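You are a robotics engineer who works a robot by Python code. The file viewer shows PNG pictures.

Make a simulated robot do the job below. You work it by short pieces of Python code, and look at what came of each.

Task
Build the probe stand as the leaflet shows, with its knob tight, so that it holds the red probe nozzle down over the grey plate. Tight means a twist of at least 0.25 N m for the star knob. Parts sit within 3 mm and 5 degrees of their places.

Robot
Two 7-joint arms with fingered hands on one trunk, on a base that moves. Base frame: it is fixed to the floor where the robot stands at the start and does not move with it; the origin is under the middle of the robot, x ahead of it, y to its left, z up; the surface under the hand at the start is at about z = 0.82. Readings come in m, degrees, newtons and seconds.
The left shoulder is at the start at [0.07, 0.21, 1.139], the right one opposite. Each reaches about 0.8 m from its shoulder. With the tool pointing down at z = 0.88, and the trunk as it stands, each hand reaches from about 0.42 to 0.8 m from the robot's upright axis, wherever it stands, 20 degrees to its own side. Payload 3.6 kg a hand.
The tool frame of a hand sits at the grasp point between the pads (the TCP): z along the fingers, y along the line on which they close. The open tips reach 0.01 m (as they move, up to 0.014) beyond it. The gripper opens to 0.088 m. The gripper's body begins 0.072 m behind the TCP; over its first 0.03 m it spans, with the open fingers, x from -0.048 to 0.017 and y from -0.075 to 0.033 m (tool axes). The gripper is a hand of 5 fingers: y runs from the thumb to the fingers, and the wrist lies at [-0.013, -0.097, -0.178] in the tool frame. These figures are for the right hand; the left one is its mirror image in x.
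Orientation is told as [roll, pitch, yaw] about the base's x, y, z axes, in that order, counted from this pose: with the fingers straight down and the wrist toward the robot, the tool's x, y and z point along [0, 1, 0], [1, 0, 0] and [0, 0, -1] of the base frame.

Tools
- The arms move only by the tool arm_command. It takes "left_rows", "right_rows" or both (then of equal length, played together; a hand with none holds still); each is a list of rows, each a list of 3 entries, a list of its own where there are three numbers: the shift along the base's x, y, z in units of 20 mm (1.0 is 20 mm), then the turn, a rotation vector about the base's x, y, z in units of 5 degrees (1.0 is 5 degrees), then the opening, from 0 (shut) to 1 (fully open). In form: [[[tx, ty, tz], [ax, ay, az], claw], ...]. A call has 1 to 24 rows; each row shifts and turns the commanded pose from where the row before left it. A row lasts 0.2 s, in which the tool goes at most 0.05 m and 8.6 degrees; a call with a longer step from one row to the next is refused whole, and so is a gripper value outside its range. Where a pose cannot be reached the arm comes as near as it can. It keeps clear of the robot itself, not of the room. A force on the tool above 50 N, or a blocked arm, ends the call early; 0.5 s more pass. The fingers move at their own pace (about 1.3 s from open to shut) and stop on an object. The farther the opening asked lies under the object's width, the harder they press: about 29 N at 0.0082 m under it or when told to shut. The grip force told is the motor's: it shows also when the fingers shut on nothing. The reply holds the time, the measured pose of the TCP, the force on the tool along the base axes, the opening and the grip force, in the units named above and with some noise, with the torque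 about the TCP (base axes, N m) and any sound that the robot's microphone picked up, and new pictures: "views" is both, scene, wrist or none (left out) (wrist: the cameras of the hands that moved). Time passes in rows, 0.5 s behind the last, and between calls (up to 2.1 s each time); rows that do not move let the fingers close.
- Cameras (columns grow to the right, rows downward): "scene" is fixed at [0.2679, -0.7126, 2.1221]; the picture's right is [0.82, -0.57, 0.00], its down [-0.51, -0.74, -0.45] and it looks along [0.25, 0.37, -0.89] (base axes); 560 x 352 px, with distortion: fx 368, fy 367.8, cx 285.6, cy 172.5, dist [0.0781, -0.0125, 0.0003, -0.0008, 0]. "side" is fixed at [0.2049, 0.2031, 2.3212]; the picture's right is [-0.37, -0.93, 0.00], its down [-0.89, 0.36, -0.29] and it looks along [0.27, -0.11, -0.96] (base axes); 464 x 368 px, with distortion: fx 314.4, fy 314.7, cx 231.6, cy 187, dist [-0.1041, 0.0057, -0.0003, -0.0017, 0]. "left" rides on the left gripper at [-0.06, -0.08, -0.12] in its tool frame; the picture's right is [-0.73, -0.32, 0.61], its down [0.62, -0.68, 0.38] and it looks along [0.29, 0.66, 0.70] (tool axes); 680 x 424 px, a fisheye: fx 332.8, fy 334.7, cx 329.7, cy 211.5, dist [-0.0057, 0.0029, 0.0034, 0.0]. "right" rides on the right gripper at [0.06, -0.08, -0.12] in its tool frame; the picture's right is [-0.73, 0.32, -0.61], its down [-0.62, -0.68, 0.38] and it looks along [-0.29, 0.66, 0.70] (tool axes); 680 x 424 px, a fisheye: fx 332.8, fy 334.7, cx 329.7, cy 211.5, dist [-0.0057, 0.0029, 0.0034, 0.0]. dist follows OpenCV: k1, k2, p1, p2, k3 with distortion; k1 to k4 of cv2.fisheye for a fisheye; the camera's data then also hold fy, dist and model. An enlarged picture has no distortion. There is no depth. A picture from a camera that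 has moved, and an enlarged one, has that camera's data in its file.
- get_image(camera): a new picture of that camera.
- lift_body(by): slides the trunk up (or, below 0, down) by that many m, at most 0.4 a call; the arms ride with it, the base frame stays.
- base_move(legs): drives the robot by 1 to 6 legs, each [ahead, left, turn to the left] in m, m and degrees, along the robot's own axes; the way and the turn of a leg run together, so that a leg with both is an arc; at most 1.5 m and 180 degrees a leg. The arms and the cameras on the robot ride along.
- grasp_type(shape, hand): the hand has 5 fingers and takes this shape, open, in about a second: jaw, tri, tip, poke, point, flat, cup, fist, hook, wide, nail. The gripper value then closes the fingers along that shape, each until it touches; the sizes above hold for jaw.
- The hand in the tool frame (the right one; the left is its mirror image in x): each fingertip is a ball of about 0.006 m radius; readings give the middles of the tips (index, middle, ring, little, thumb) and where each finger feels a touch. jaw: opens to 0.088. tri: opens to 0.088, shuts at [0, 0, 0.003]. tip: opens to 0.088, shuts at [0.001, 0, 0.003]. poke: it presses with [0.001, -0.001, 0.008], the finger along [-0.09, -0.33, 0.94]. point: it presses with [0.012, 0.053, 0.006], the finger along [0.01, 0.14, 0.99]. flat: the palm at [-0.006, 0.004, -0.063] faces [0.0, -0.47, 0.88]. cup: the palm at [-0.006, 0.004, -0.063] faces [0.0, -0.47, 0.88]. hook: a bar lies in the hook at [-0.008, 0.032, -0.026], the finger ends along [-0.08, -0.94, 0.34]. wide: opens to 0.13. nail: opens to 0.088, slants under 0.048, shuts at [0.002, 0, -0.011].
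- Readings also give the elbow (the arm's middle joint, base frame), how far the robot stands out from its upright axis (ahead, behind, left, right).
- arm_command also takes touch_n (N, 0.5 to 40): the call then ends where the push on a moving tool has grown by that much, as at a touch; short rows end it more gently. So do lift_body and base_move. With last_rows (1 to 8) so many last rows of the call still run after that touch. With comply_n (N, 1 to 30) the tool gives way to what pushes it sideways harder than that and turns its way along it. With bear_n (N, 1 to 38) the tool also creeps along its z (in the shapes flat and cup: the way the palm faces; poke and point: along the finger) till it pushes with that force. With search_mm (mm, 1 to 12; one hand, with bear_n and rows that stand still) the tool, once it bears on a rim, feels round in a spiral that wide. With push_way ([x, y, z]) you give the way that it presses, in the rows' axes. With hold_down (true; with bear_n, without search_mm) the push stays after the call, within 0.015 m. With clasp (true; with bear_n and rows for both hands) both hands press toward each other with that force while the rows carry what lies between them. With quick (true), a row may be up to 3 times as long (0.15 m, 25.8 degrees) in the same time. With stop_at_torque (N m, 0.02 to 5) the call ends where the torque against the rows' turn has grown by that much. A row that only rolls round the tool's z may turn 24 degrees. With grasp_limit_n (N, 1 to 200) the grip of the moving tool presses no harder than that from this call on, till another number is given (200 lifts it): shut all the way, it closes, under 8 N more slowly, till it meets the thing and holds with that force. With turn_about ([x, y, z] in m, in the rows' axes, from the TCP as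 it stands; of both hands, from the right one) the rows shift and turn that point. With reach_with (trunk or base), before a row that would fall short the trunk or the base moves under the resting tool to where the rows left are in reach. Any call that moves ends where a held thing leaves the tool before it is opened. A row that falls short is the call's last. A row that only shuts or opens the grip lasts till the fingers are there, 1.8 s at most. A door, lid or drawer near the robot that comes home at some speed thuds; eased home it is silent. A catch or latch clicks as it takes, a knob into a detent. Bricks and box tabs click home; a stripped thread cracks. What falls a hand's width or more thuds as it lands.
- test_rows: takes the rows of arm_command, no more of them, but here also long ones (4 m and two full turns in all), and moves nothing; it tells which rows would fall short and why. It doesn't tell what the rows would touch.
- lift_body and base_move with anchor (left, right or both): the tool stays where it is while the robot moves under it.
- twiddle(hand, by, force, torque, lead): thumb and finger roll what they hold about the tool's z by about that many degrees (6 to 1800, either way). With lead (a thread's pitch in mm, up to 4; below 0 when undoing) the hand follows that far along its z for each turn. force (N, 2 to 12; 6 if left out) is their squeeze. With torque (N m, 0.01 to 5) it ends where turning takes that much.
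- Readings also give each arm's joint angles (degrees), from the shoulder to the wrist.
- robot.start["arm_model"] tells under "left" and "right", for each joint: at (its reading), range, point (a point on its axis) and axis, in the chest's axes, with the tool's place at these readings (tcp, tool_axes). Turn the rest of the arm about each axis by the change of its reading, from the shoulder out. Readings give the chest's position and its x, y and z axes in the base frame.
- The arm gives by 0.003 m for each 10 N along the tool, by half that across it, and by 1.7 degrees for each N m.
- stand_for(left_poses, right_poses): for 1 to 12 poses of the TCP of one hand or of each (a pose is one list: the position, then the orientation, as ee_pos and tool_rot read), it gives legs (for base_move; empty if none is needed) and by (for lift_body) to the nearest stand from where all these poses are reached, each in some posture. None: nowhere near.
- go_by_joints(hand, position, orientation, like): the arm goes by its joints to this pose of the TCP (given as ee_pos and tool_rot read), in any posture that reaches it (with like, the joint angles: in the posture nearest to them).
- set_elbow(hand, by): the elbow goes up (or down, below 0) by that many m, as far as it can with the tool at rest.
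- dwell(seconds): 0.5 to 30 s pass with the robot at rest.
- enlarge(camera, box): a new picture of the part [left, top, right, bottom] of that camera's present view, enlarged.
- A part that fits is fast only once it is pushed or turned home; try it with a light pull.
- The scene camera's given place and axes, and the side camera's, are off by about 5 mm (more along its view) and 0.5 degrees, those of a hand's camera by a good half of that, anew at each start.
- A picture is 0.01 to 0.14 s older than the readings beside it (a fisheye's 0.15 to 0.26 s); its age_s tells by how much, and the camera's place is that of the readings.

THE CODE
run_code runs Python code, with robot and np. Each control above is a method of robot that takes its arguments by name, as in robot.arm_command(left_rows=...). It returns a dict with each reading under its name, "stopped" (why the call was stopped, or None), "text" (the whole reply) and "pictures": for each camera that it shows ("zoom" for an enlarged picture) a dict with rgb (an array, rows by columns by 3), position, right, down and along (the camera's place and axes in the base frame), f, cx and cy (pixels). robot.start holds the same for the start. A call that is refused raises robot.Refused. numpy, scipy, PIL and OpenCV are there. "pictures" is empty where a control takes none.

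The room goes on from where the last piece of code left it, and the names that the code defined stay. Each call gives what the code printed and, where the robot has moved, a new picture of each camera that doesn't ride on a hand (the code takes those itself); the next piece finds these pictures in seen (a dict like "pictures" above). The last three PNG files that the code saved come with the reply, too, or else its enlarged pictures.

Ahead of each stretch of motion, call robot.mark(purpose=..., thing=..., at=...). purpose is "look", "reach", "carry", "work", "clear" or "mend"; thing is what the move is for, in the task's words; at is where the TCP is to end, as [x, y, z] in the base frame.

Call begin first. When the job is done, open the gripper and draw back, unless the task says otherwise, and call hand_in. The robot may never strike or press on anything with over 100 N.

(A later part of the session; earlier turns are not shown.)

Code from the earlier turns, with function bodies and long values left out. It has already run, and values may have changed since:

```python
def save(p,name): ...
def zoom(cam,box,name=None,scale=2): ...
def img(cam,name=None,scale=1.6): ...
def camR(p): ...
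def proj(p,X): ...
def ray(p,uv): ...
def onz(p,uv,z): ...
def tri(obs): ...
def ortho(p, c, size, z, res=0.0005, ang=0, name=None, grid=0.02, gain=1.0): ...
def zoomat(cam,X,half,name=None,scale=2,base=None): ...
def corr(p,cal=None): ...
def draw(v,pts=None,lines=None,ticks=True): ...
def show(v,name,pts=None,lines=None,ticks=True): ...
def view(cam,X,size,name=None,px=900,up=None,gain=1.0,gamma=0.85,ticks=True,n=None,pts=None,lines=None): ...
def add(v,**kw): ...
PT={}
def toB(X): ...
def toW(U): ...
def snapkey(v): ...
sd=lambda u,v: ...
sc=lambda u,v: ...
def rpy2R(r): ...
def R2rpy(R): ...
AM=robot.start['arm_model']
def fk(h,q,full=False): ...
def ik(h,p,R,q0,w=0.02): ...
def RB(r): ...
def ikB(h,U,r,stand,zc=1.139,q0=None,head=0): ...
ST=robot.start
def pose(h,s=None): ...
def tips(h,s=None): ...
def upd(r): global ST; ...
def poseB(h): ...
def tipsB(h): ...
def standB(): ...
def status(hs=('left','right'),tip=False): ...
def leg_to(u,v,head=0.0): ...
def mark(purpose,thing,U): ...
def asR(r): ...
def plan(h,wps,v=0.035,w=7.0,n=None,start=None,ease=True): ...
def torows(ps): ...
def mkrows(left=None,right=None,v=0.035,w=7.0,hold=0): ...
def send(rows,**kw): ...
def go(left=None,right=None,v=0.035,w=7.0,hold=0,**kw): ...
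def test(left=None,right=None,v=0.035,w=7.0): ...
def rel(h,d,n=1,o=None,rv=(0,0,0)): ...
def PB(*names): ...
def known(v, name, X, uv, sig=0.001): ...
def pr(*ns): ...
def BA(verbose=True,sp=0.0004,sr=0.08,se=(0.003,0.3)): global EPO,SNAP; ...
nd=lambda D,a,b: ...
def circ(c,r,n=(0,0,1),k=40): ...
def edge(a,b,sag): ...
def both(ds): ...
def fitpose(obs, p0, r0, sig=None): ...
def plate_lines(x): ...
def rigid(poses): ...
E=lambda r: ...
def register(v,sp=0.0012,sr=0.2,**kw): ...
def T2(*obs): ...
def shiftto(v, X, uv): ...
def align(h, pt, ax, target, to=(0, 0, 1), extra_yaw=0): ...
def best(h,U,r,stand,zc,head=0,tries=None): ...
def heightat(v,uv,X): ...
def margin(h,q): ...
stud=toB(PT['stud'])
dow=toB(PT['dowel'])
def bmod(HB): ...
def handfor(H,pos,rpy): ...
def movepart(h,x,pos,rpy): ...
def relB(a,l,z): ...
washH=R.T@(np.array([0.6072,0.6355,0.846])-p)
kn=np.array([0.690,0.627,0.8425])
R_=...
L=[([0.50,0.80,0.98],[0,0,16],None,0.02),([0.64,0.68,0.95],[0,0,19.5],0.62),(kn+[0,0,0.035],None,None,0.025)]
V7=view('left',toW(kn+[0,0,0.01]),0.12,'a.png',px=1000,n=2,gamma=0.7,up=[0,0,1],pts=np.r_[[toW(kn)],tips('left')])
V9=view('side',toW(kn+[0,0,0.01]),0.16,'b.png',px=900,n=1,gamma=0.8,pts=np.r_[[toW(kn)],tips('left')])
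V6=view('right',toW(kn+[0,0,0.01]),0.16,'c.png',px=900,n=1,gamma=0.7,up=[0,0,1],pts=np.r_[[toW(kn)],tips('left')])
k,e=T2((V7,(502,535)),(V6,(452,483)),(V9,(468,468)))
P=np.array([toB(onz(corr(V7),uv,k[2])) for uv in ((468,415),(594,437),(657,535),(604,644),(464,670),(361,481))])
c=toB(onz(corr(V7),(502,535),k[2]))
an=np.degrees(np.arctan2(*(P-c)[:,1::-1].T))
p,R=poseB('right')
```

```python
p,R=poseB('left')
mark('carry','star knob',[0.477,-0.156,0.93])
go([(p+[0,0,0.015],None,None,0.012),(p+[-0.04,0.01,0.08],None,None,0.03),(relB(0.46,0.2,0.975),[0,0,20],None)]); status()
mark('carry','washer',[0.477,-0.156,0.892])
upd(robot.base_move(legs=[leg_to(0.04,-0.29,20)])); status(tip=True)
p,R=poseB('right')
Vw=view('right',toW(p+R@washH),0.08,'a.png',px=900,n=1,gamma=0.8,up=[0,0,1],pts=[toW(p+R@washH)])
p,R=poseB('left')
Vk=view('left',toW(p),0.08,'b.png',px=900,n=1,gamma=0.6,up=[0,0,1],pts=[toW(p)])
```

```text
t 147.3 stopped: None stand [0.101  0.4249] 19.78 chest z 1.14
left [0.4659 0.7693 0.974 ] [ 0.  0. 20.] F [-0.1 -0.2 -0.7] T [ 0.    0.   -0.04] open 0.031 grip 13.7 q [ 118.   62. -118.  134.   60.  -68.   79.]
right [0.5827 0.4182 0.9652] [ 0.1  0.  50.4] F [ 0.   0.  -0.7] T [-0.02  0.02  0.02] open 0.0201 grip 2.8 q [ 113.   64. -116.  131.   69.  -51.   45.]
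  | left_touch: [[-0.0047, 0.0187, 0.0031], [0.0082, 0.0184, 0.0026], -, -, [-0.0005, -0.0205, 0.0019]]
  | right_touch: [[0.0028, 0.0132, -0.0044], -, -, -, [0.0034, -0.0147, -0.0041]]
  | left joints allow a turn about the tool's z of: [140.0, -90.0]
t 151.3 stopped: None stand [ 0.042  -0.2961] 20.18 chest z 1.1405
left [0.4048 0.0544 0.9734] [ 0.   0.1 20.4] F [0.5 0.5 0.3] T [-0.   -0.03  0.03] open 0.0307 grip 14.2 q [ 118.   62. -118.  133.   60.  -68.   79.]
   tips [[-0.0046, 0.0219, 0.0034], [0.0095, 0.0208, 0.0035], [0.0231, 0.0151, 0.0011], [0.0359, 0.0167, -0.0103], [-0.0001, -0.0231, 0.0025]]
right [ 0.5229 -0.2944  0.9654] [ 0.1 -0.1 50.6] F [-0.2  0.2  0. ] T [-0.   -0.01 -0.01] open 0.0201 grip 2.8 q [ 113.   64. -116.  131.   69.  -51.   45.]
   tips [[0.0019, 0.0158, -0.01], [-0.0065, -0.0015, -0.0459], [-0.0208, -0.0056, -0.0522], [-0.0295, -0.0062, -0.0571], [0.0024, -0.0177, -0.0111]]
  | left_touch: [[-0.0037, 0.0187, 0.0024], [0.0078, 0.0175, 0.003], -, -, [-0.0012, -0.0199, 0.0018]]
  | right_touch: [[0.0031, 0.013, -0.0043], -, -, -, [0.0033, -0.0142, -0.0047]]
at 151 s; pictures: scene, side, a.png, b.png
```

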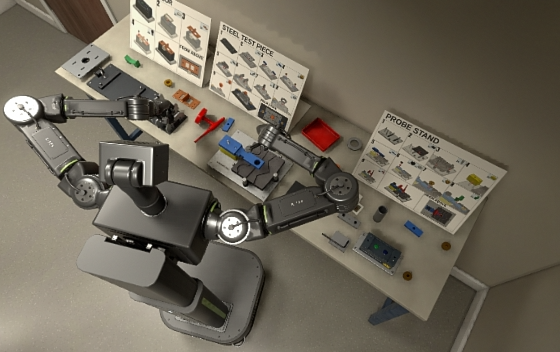

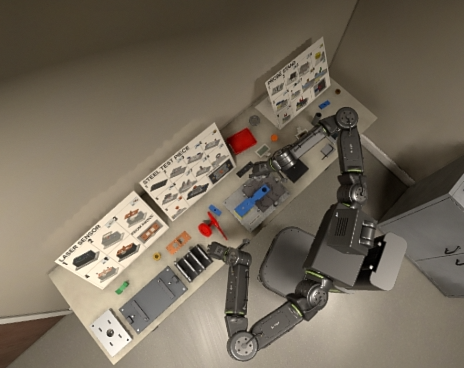

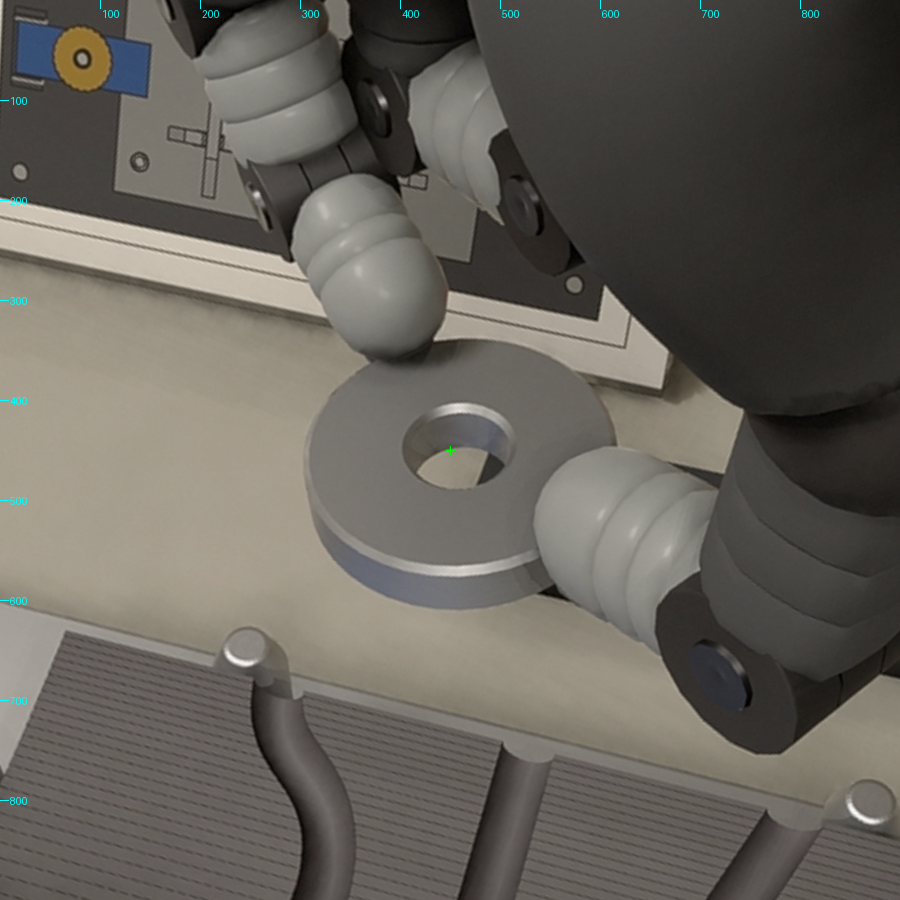

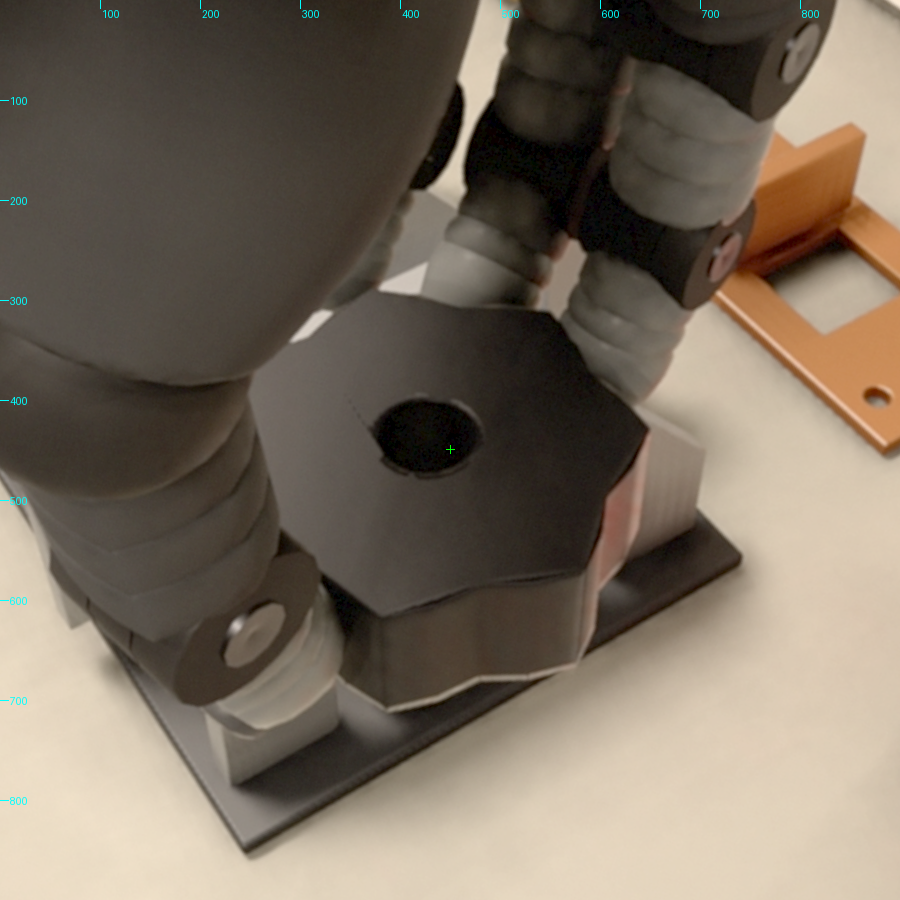

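```python
status(['left','right'],True)
print(PT.keys()); print(stud,dow,washH)
img('right','a.png');img('left','b.png'); img('side','c.png',2)
```

```text
t 151.3 stopped: None stand [ 0.042  -0.2961] 20.18 chest z 1.1405
left [0.4048 0.0544 0.9734] [ 0.   0.1 20.4] F [0.5 0.5 0.3] T [-0.   -0.03  0.03] open 0.0307 grip 14.2 q [ 118.   62. -118.  133.   60.  -68.   79.]
   tips [[-0.0046, 0.0219, 0.0034], [0.0095, 0.0208, 0.0035], [0.0231, 0.0151, 0.0011], [0.0359, 0.0167, -0.0103], [-0.0001, -0.0231, 0.0025]]
right [ 0.5229 -0.2944  0.9654] [ 0.1 -0.1 50.6] F [-0.2  0.2  0. ] T [-0.   -0.01 -0.01] open 0.0201 grip 2.8 q [ 113.   64. -116.  131.   69.  -51.   45.]
   tips [[0.0019, 0.0158, -0.01], [-0.0065, -0.0015, -0.0459], [-0.0208, -0.0056, -0.0522], [-0.0295, -0.0062, -0.0571], [0.0024, -0.0177, -0.0111]]
  | left_touch: [[-0.0037, 0.0187, 0.0024], [0.0078, 0.0175, 0.003], -, -, [-0.0012, -0.0199, 0.0018]]
  | right_touch: [[0.0031, 0.013, -0.0043], -, -, -, [0.0033, -0.0142, -0.0047]]
dict_keys(['FL', 'FR', 'NL', 'NR', 'P1', 'P2', 'P3', 'P4', 'stud', 'dowel', 'HS', 'LP1', 'LP2', 'SK1', 'SK2', 'r1a', 'r1b', 'r1c', 'r1d', 'r2a', 'r2b', 'r2c', 'r2d', 'gFL', 'gNL', 'gNR', 'gNLb', 'lFL', 'lNL', 'lNR', 'HS2', 'aS', 'aH', 'aB', 'aFR', 'aNR', 'aFL', 'aNL', 'aTF', 'aTN', 'n1', 'n2', 'dFL', 'dNL', 'dNR', 'knob', 'washer', 'bush', 'gFR', 'gFLb', 'studb', 'dowelb', 'studm', 'dowelm', 'bFL', 'bFR', 'bNL', 'bNR', 'bFLb', 'bFRb', 'bNRb', 'bNLb'])
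[ 0.477  -0.1556  0.913 ] [ 0.4767 -0.1897  0.8944] [ 0.0039  0.0004 -0.0073]
at 151 s; pictures: a.png, b.png, c.png
```

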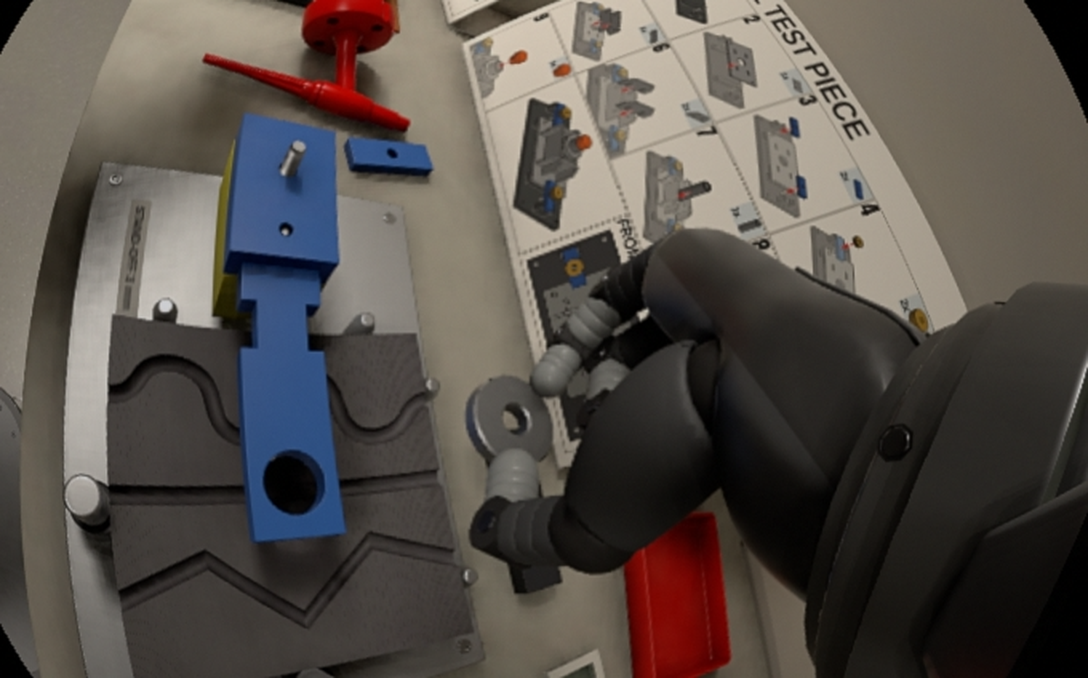

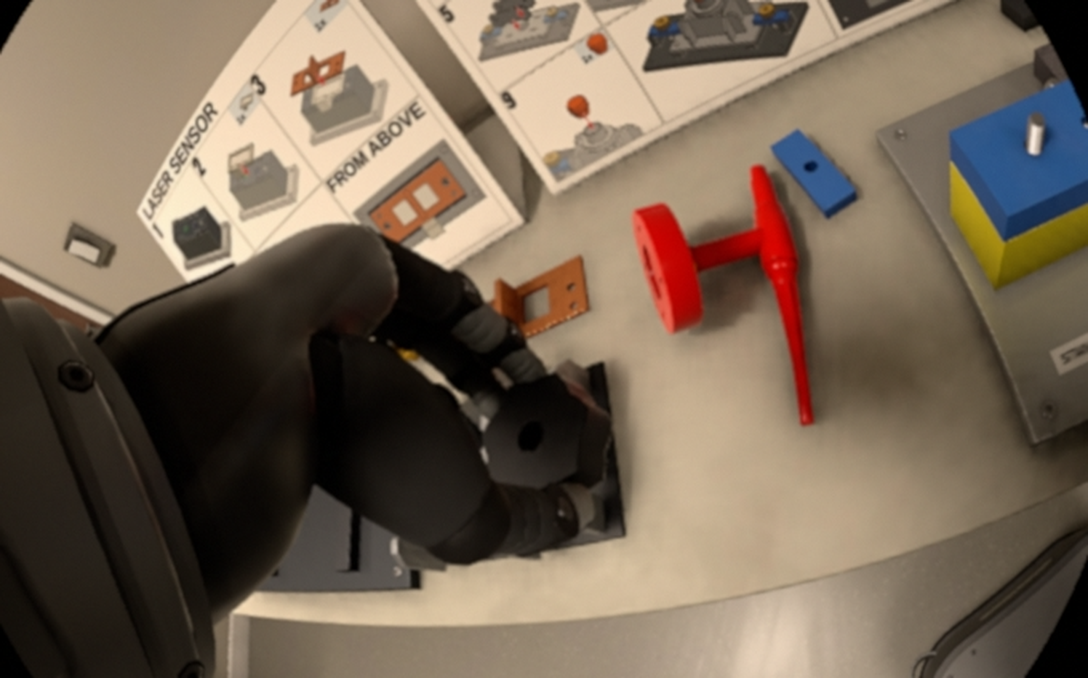

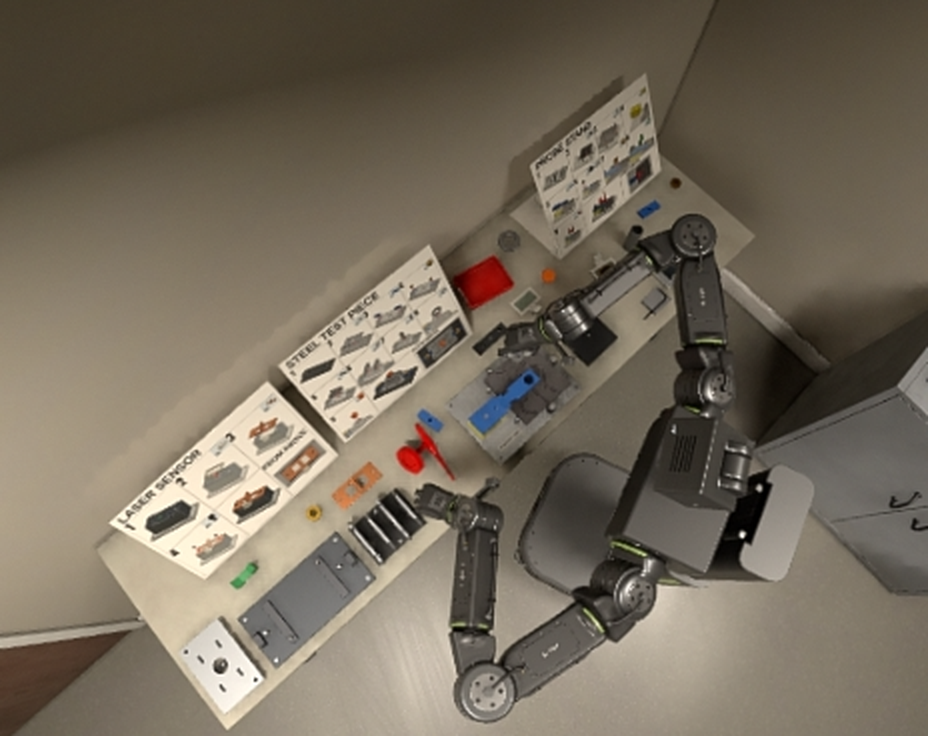

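```python
Lf=view('scene',toW([0.72,-0.81,0.95]),0.5,'a.png',px=1100,n=3)
Lf2=view('side',toW([0.72,-0.81,0.95]),0.5,'b.png',px=1100,n=3)
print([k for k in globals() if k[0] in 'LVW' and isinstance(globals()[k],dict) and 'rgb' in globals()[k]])
import os; print(os.listdir('.'))
```

```text
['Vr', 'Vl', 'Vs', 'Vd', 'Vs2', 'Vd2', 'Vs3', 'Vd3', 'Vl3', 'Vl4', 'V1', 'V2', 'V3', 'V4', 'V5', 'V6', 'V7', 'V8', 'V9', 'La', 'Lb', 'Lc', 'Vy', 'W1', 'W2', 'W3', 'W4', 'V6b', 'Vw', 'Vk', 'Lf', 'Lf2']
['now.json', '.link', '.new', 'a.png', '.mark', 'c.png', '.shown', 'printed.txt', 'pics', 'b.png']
at 151 s; pictures: a.png, b.png
```

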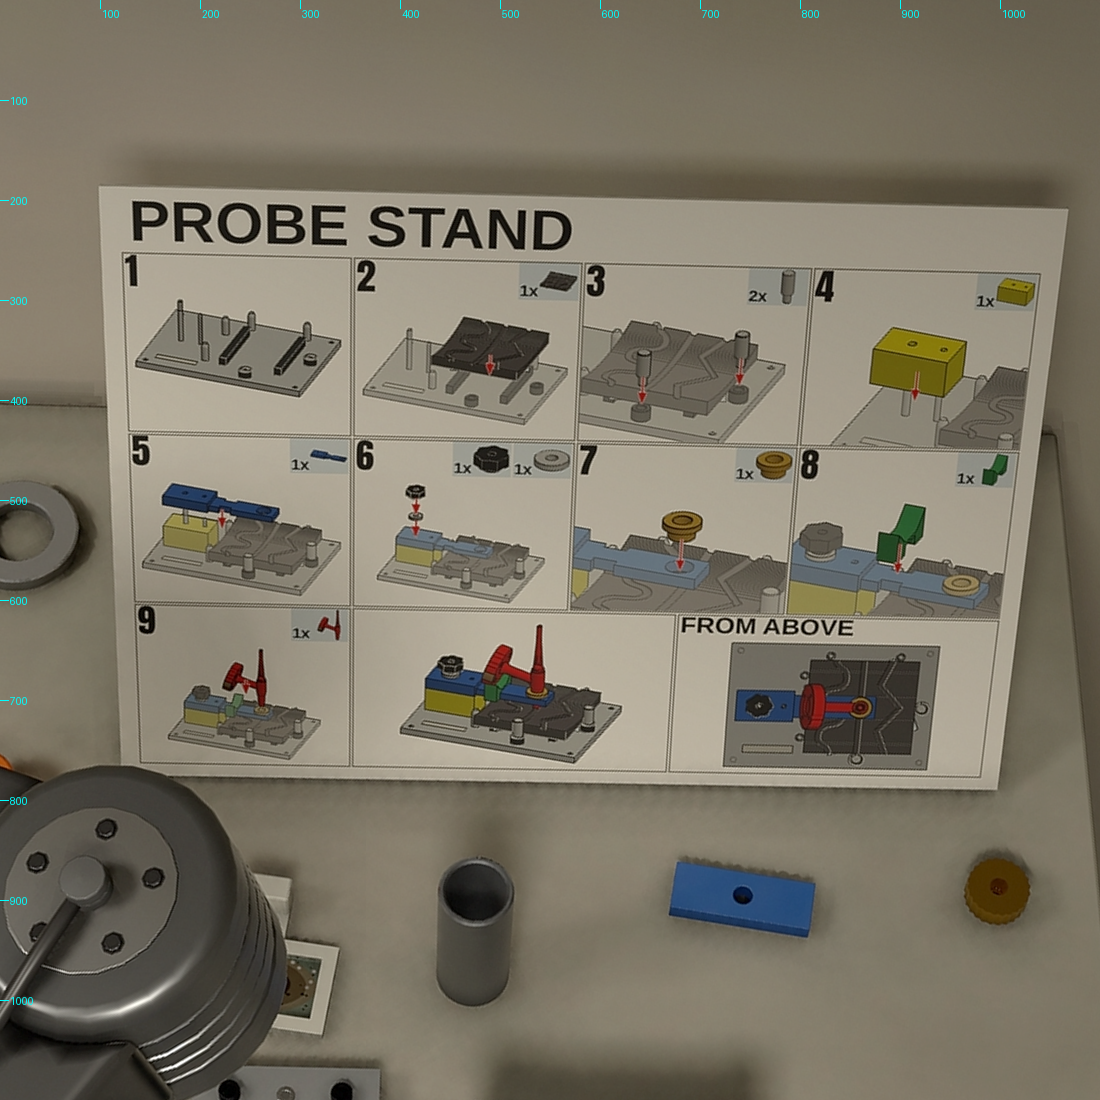

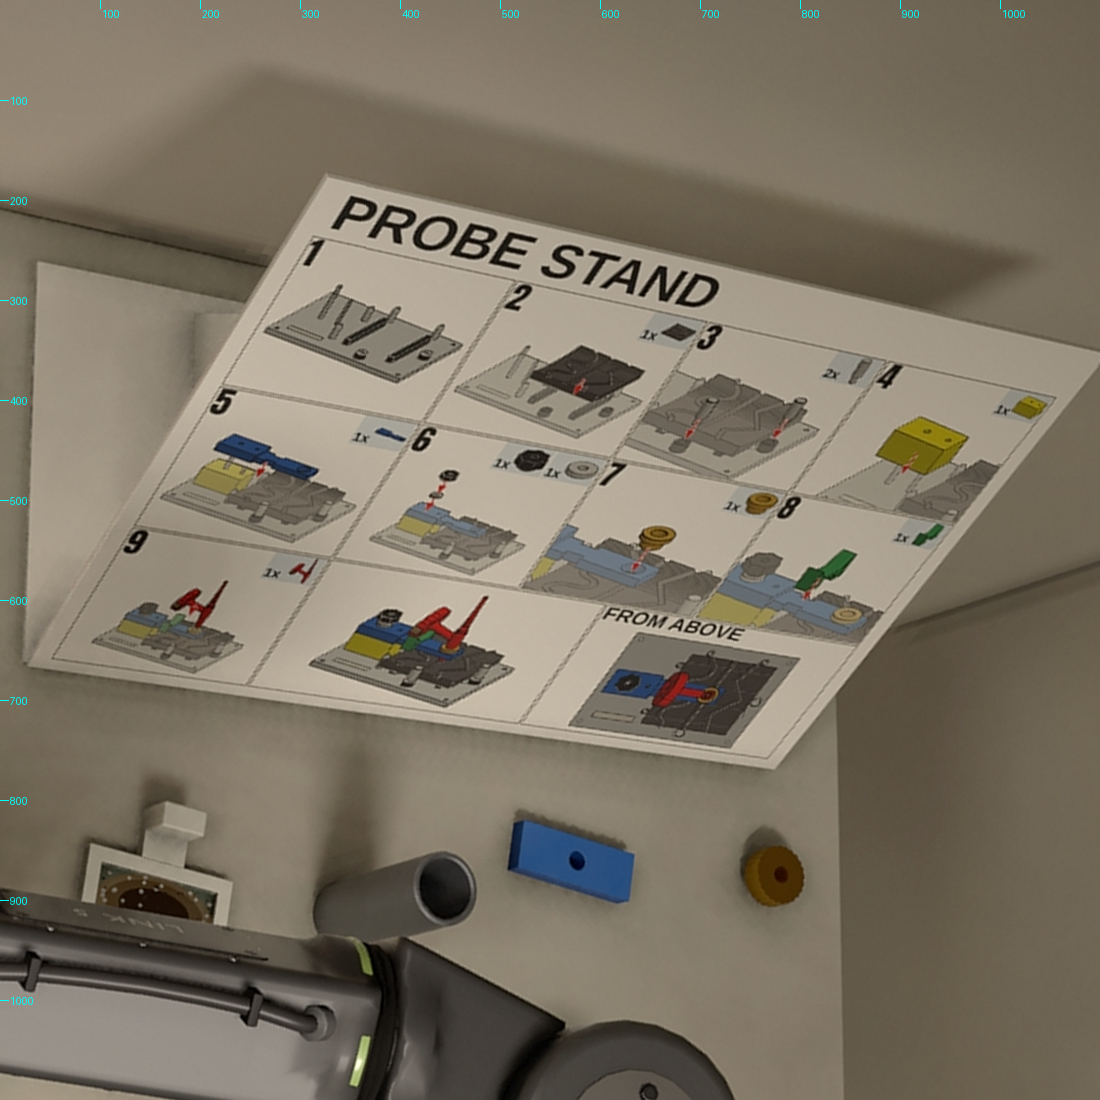

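```python
S,hd=standB()
print(AM['left']['range'])
for h in ['left','right']:
  q=np.array(ST[h+'_joint angles'],float)
  y0=20 if h=='left' else 50
  for sgn in (1,-1):
    qq=q.copy()
    for y in range(y0,y0+sgn*220,sgn*20):
        qq,e1,e2=ikB(h,[0.477,-0.1556,0.93],[0,0,y],S,1.14,qq,hd)
        print(h,y,qq.round(0),round(e1,1),round(e2,1))
        if e1>5: break
p,R=poseB('left')
Vk=view('left',toW(p+[0,0,-0.004]),0.07,'a.png',n=2,gamma=0.55)
```

```text
[[-66.0, 170.0], [-23.0, 147.0], [-147.0, 147.0], [2.0, 144.0], [-164.0, 164.0], [-81.0, 81.0], [-172.0, 172.0]]
left 20 [ 113.   13. -118.  116.   62.  -70.  112.] 0.0 0.0
left 40 [ 122.    0. -126.  111.   78.  -68.  130.] 0.0 0.0
left 60 [ 125.   -8. -130.  103.   94.  -70.  140.] 0.0 0.0
left 80 [ 126.  -14. -133.   94.  110.  -75.  147.] 0.0 0.0
left 100 [ 125.  -19. -137.   84.  125.  -80.  154.] 0.0 0.0
left 120 [ 125.  -23. -145.   77.  142.  -81.  160.] 2.6 2.0
left 140 [ 125.  -21. -147.   75.  152.  -81.  172.] 6.8 5.6
left 20 [ 113.   13. -118.  116.   62.  -70.  112.] 0.0 0.0
left 0 [ 110.   20. -117.  119.   57.  -59.   93.] 0.0 0.0
left -20 [ 107.   27. -115.  117.   60.  -47.   66.] 0.0 0.0
left -40 [ 102.   31. -110.  113.   76.  -39.   30.] 0.0 0.0
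left -60 [  97.   31. -105.  105.   99.  -41.  -10.] 0.0 0.0
left -80 [ 89.  29. -95.  96. 112. -55. -41.] 0.0 0.0
left -100 [ 90.  23. -96.  87. 124. -66. -66.] 0.0 0.0
left -120 [  96.   16. -106.   77.  137.  -75.  -90.] 0.0 0.0
left -140 [ 107.    3. -126.   68.  157.  -81. -118.] 0.0 0.0
left -160 [ 114.   -5. -139.   70.  164.  -81. -140.] 5.9 4.4
right 50 [ 101.   33. -109.  122.   55.  -58.   72.] 0.0 0.0
right 70 [  98.   38. -105.  118.   66.  -48.   42.] 0.0 0.0
right 90 [  94.   39. -101.  112.   87.  -44.    5.] 0.0 0.0
right 110 [ 89.  37. -94. 104. 105. -52. -29.] 0.0 0.0
right 130 [ 88.  32. -94.  95. 119. -62. -56.] 0.0 0.0
right 150 [  94.   25. -102.   85.  131.  -71.  -80.] 0.0 0.0
right 170 [ 100.   17. -113.   77.  143.  -79. -103.] 0.0 0.0
right 190 [ 113.    2. -138.   72.  164.  -81. -134.] 1.6 1.2
right 210 [ 118.   -5. -145.   74.  164.  -81. -152.] 6.3 4.8
right 50 [ 101.   33. -109.  122.   55.  -58.   72.] 0.0 0.0
right 30 [ 110.   24. -117.  122.   56.  -65.  100.] 0.0 0.0
right 10 [ 120.   12. -126.  119.   67.  -67.  123.] 0.0 0.0
right -10 [ 125.    1. -130.  113.   83.  -68.  137.] 0.0 0.0
right -30 [ 127.   -7. -134.  105.   99.  -71.  145.] 0.0 0.0
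right -50 [ 127.  -12. -137.   96.  115.  -75.  152.] 0.0 0.0
right -70 [ 125.  -16. -141.   86.  129.  -80.  158.] 0.0 0.0
right -90 [ 126.  -19. -147.   80.  145.  -81.  165.] 2.2 1.9
right -110 [ 124.  -13. -147.   79.  152.  -81.  172.] 4.0 8.6
right -130 [ 121.   -6. -147.   76.  160.  -81.  172.] 5.4 20.8
at 151 s; pictures: a.png
```

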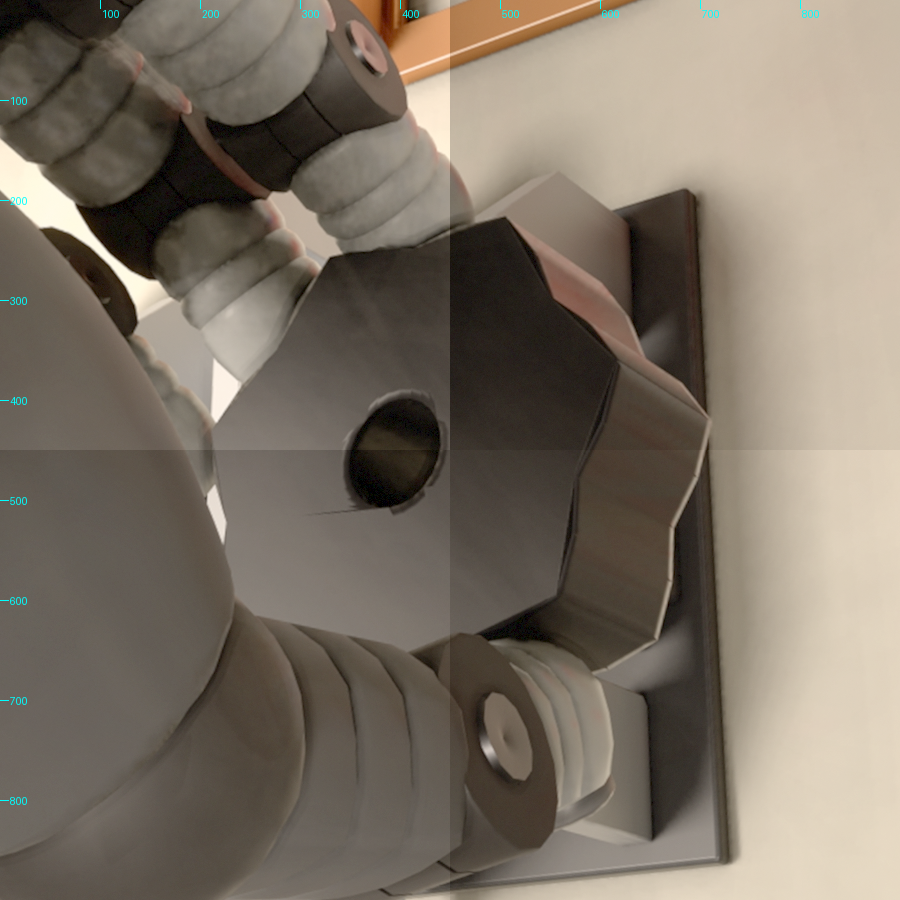

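```python
Rr=rpy2R([0,0,50.6])
tgt=np.array([stud[0],stud[1],0.913+0.007+0.005])-Rr@np.array([0.0037,0.0,-0.0073])
print(tgt)
mark('carry','washer',tgt+[0,0,-0.02])
r=go(right=[(tgt+[0.006,-0.02,0.03],[0,0,50.6],None),(tgt+[0,0,0.01],None,None,0.015),(tgt,None,None,0.008)],v=0.03,hold=2)
status(['right'],True)
X=toW([stud[0],stud[1],0.917])
A1=view('right',X,0.07,'a.png',n=2,pts=[toW(stud)])
A2=view('left',X,0.07,'b.png',n=1,pts=[toW(stud)])
```

```text
[ 0.4799 -0.1579  0.9177]
t 154.4 stopped: None stand [ 0.042  -0.2961] 20.18 chest z 1.1419
right [ 0.4792 -0.1608  0.9156] [ 0.1 -0.1 50.7] F [ 0.2  0.2 -0.1] T [ 0.02 -0.02  0.02] open 0.0201 grip 2.9 q [ 102.   35. -112.  124.   52.  -56.   74.]
   tips [[0.0019, 0.0158, -0.01], [-0.0068, -0.0036, -0.0449], [-0.0208, -0.0056, -0.0522], [-0.0308, -0.0066, -0.0562], [0.0011, -0.0177, -0.0113]]
  | left_touch: [[-0.0041, 0.0191, 0.0027], [0.008, 0.018, 0.0033], -, -, [-0.0011, -0.0197, 0.0026]]
  | right_touch: [[0.0023, 0.012, -0.005], -, -, -, [0.0033, -0.0151, -0.0047]]
  | right joints allow a turn about the tool's z of: [130.0, -30.0]
at 154 s; pictures: scene, side, a.png, b.png
```

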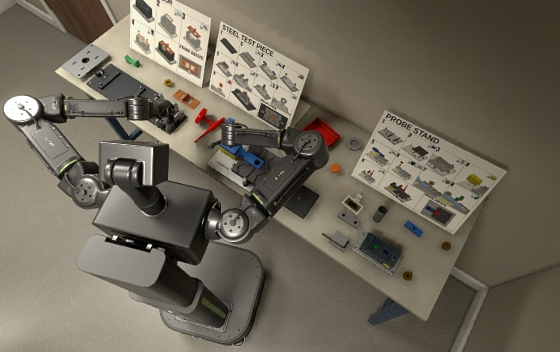

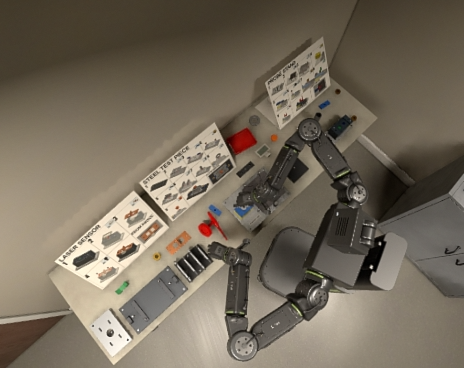

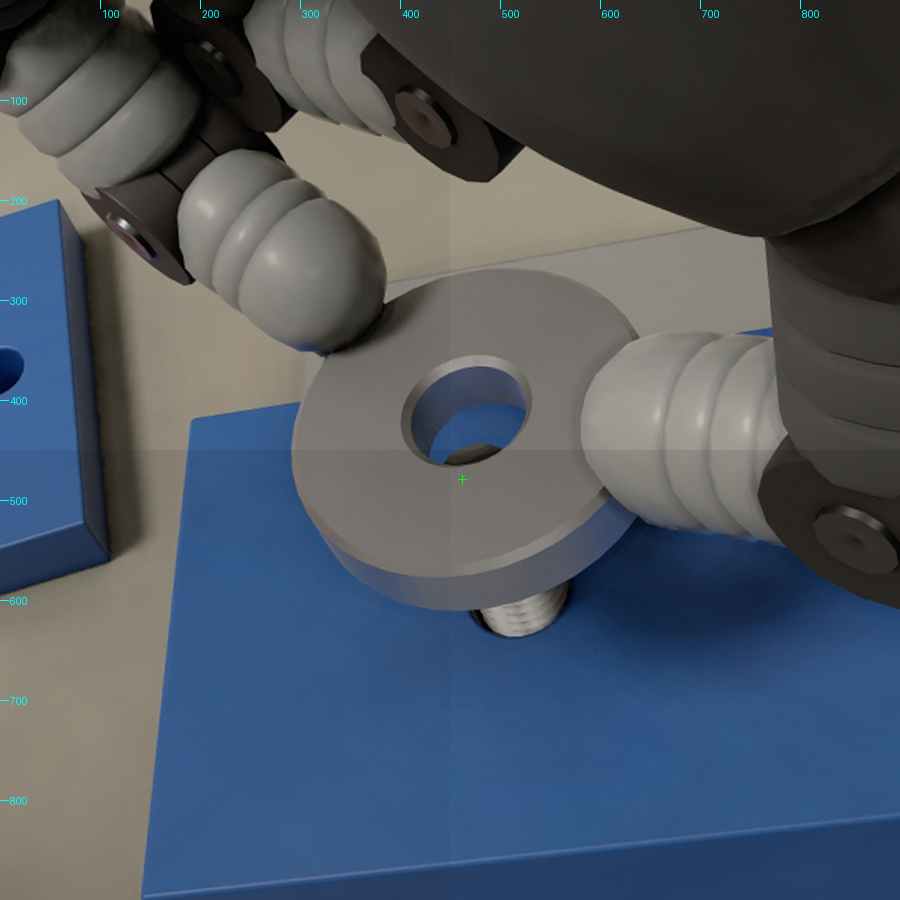

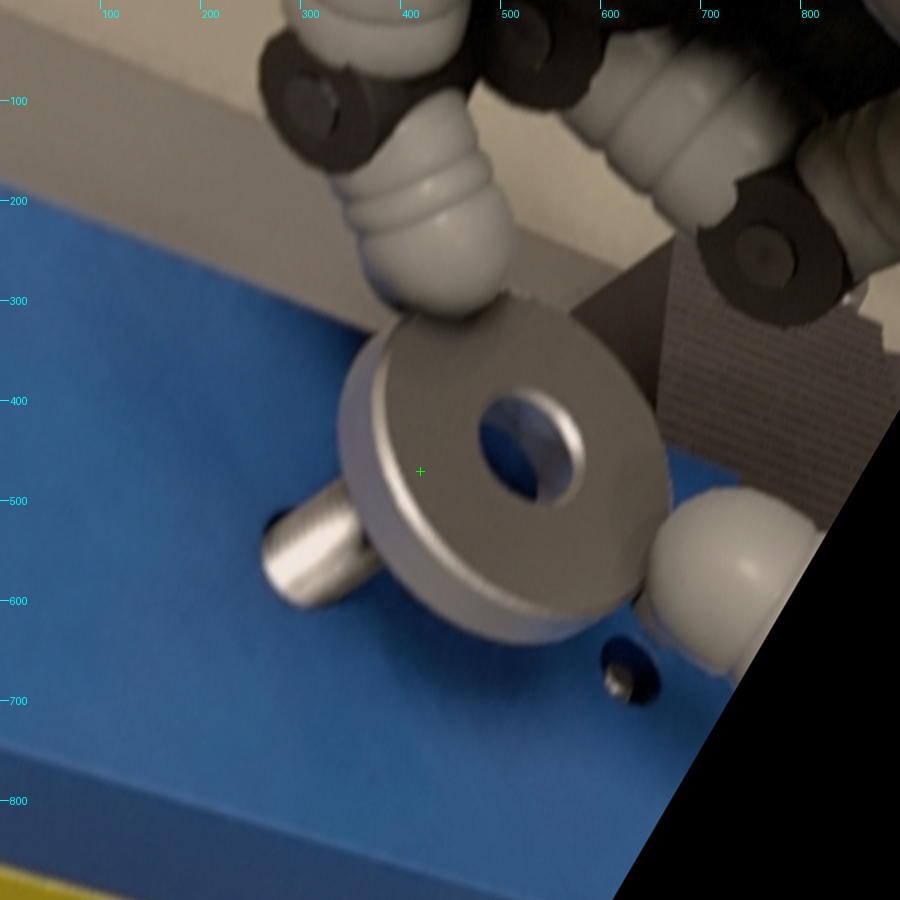

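```python
sb=toW([stud[0],stud[1],0.895])
print(T2((A1,(521,594)),(A2,(309,554))), T2((A1,(467,410)),(A2,(531,447))))
B1=shiftto(A1,sb,(521,594)); B2=shiftto(A2,sb,(309,554))
w,e=T2((B1,(467,410)),(B2,(531,447))); print(w,e)
L=[circ(sb,0.0043),circ(sb,0.0039),circ(toW(stud),0.0035),circ(toW(w),0.005),circ(toW(w),0.0135),circ(toW(w-[0,0,0.005]),0.0135)]
show(B1,'a.png',lines=L); show(B2,'b.png',lines=L)
```

```text
(array([ 0.4774, -0.1565,  0.8957]), array([0.2, 0.2])) (array([ 0.4751, -0.1585,  0.9236]), array([0.1, 0.1]))
[ 0.4748 -0.1577  0.9229] [0.4 0.4]
at 154 s; pictures: a.png, b.png
```

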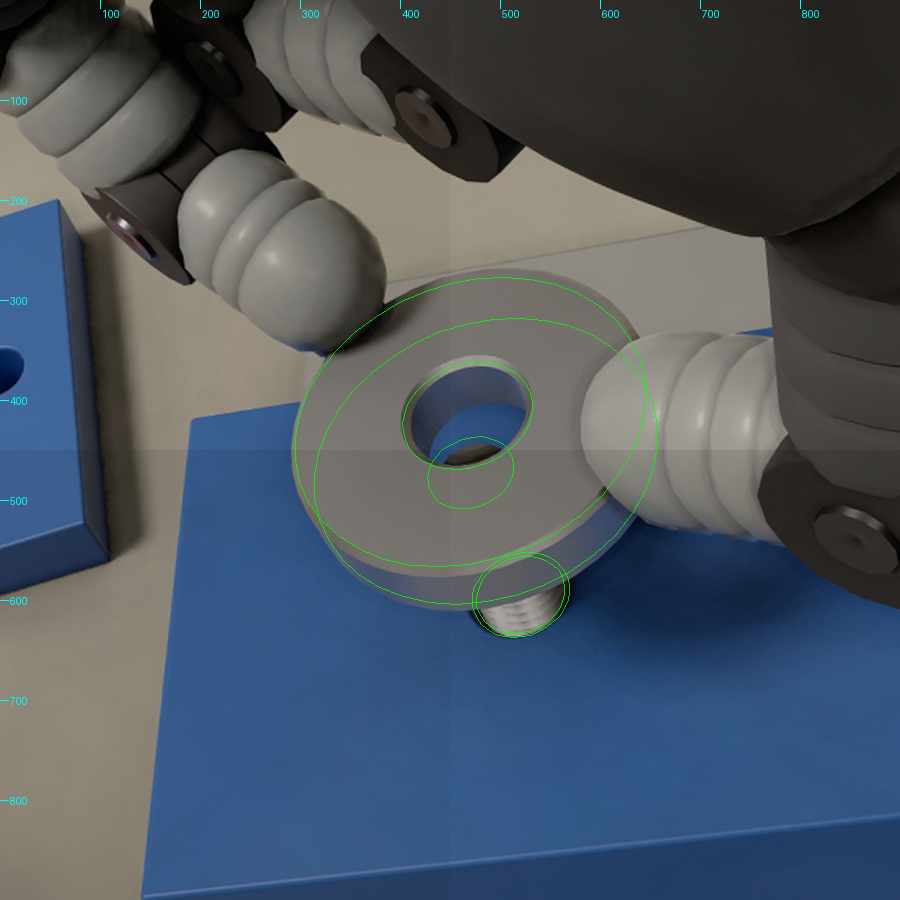

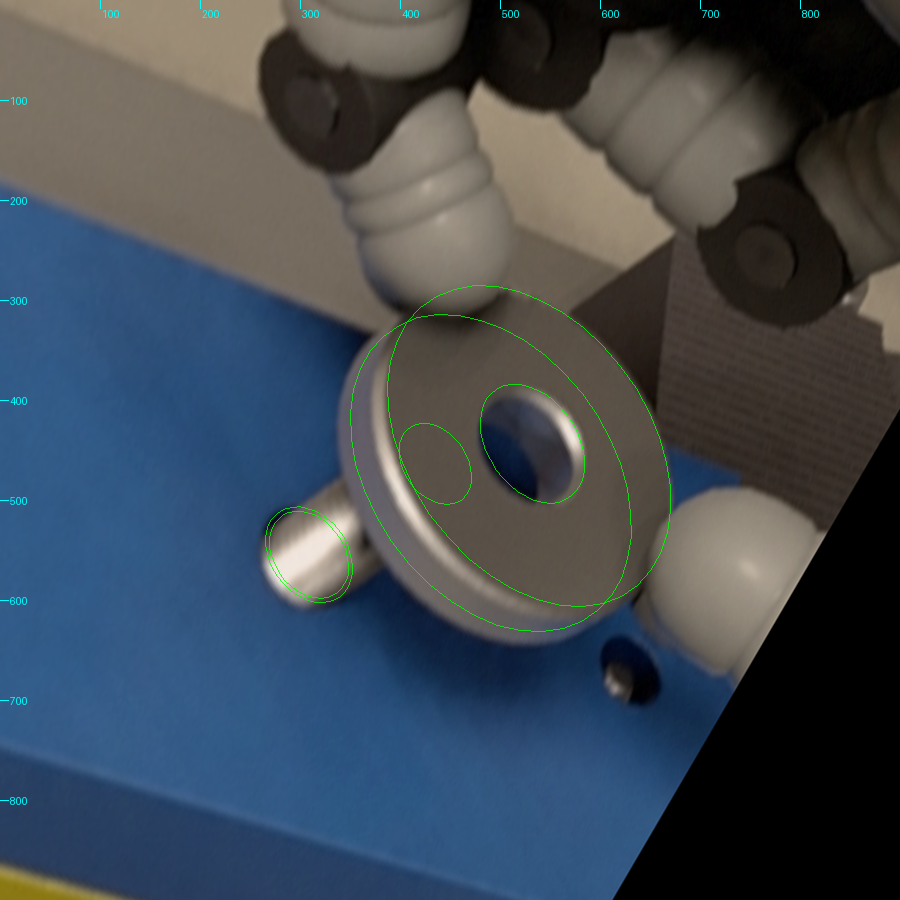

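```python
mark('carry','washer',poseB('right')[0]+[0.0022,0.0021,-0.023])
rows=rel('right',[0.0022,0.0021,-0.001],1)+rel('right',[0,0,-0.001],1)+rel('right',[0,0,-0.009],3)+rel('right',[0,0,-0.0115],3)
r=send(dict(right_rows=rows),touch_n=3)
status(['right'],True)
X=toW([stud[0],stud[1],0.905])
A1=view('right',X,0.07,'a.png',n=2,pts=[toW(stud)])
A2=view('left',X,0.07,'b.png',n=1,pts=[toW(stud)])
```

```text
t 156.5 stopped: None stand [ 0.042  -0.2961] 20.18 chest z 1.1419
right [ 0.4834 -0.1585  0.8953] [ 0.  -0.1 50.7] F [1.5 0.7 2.1] T [-0.03  0.03  0.02] open 0.0204 grip 3.2 q [  98.   34. -113.  122.   48.  -55.   75.]
   tips [[0.0019, 0.0158, -0.01], [-0.0068, -0.0036, -0.0449], [-0.0208, -0.0056, -0.0522], [-0.0308, -0.0066, -0.0562], [0.0011, -0.0177, -0.0113]]
  | left_touch: [[-0.0043, 0.0189, 0.0031], [0.0071, 0.0176, 0.0033], -, -, [-0.001, -0.0202, 0.0019]]
  | right_touch: [[0.0048, 0.0127, -0.005], -, -, -, [0.0028, -0.015, -0.0048]]
  | right joints allow a turn about the tool's z of: [140.0, -30.0]
at 157 s; pictures: scene, side, a.png, b.png
```

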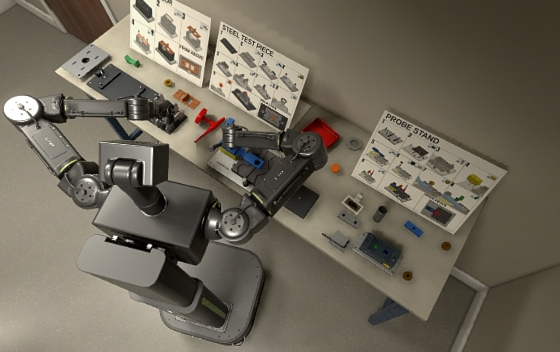

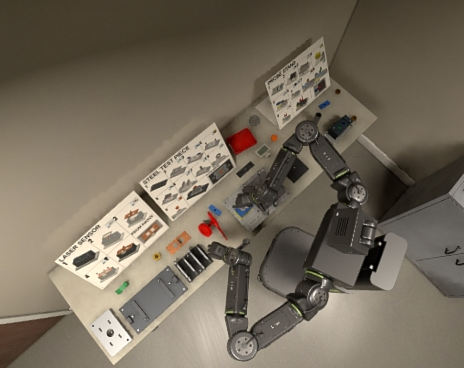

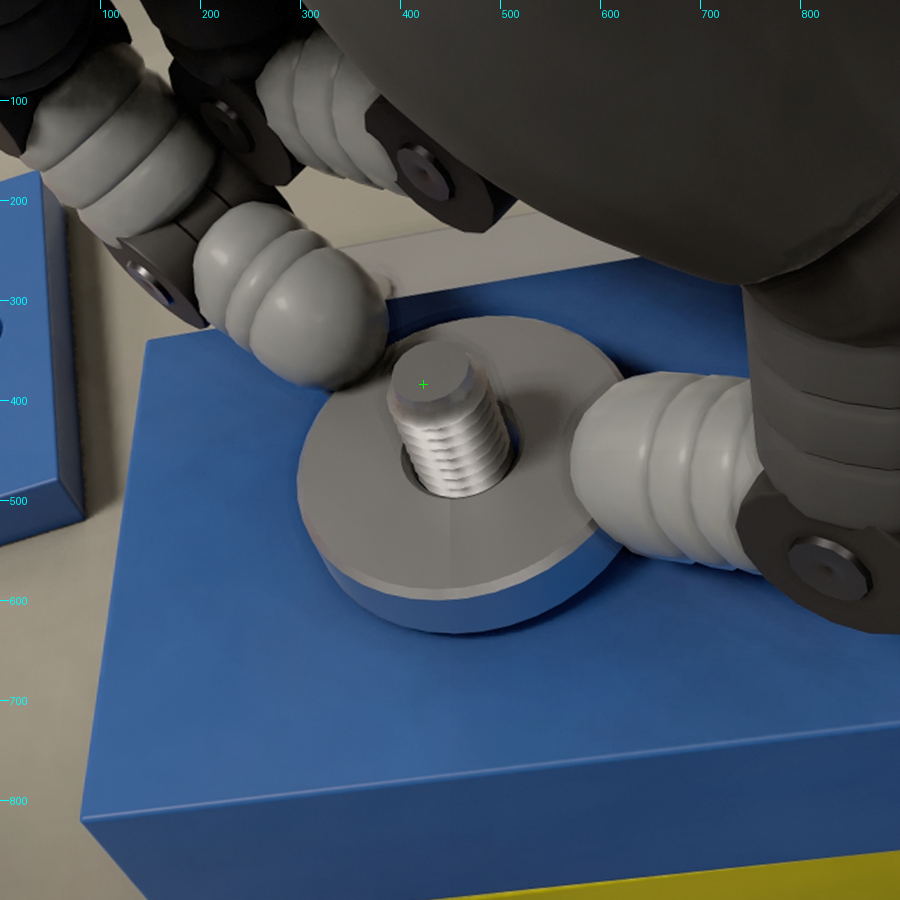

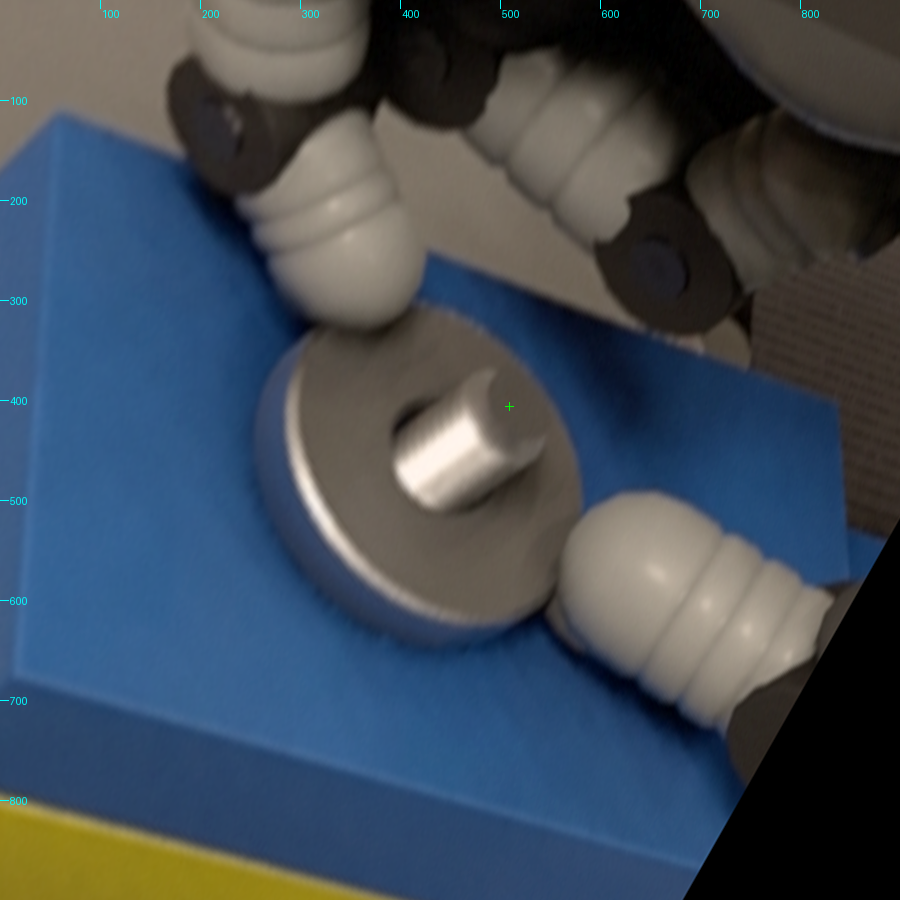

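```python
A3=view('right',toW([stud[0],stud[1],0.907]),0.025,None,n=1,gamma=1.2)
c=corr(A3); top=toW(stud)
show(A3,'a.png',lines=[circ(top,0.0032)])
d=(c['position']-top); d[2]=0; d/=np.linalg.norm(d)
zs=np.arange(0.898,0.914,0.001)
print(proj(c,np.array([toW([stud[0],stud[1],z])+d*0.004 for z in zs])).round(0))
```

```text
[[568. 740.]
 [560. 720.]
 [552. 700.]
 [543. 679.]
 [535. 659.]
 [526. 638.]
 [518. 617.]
 [509. 595.]
 [500. 574.]
 [492. 552.]
 [483. 530.]
 [474. 508.]
 [465. 486.]
 [455. 463.]
 [446. 440.]
 [437. 417.]
 [427. 394.]]
at 157 s; pictures: a.png
```

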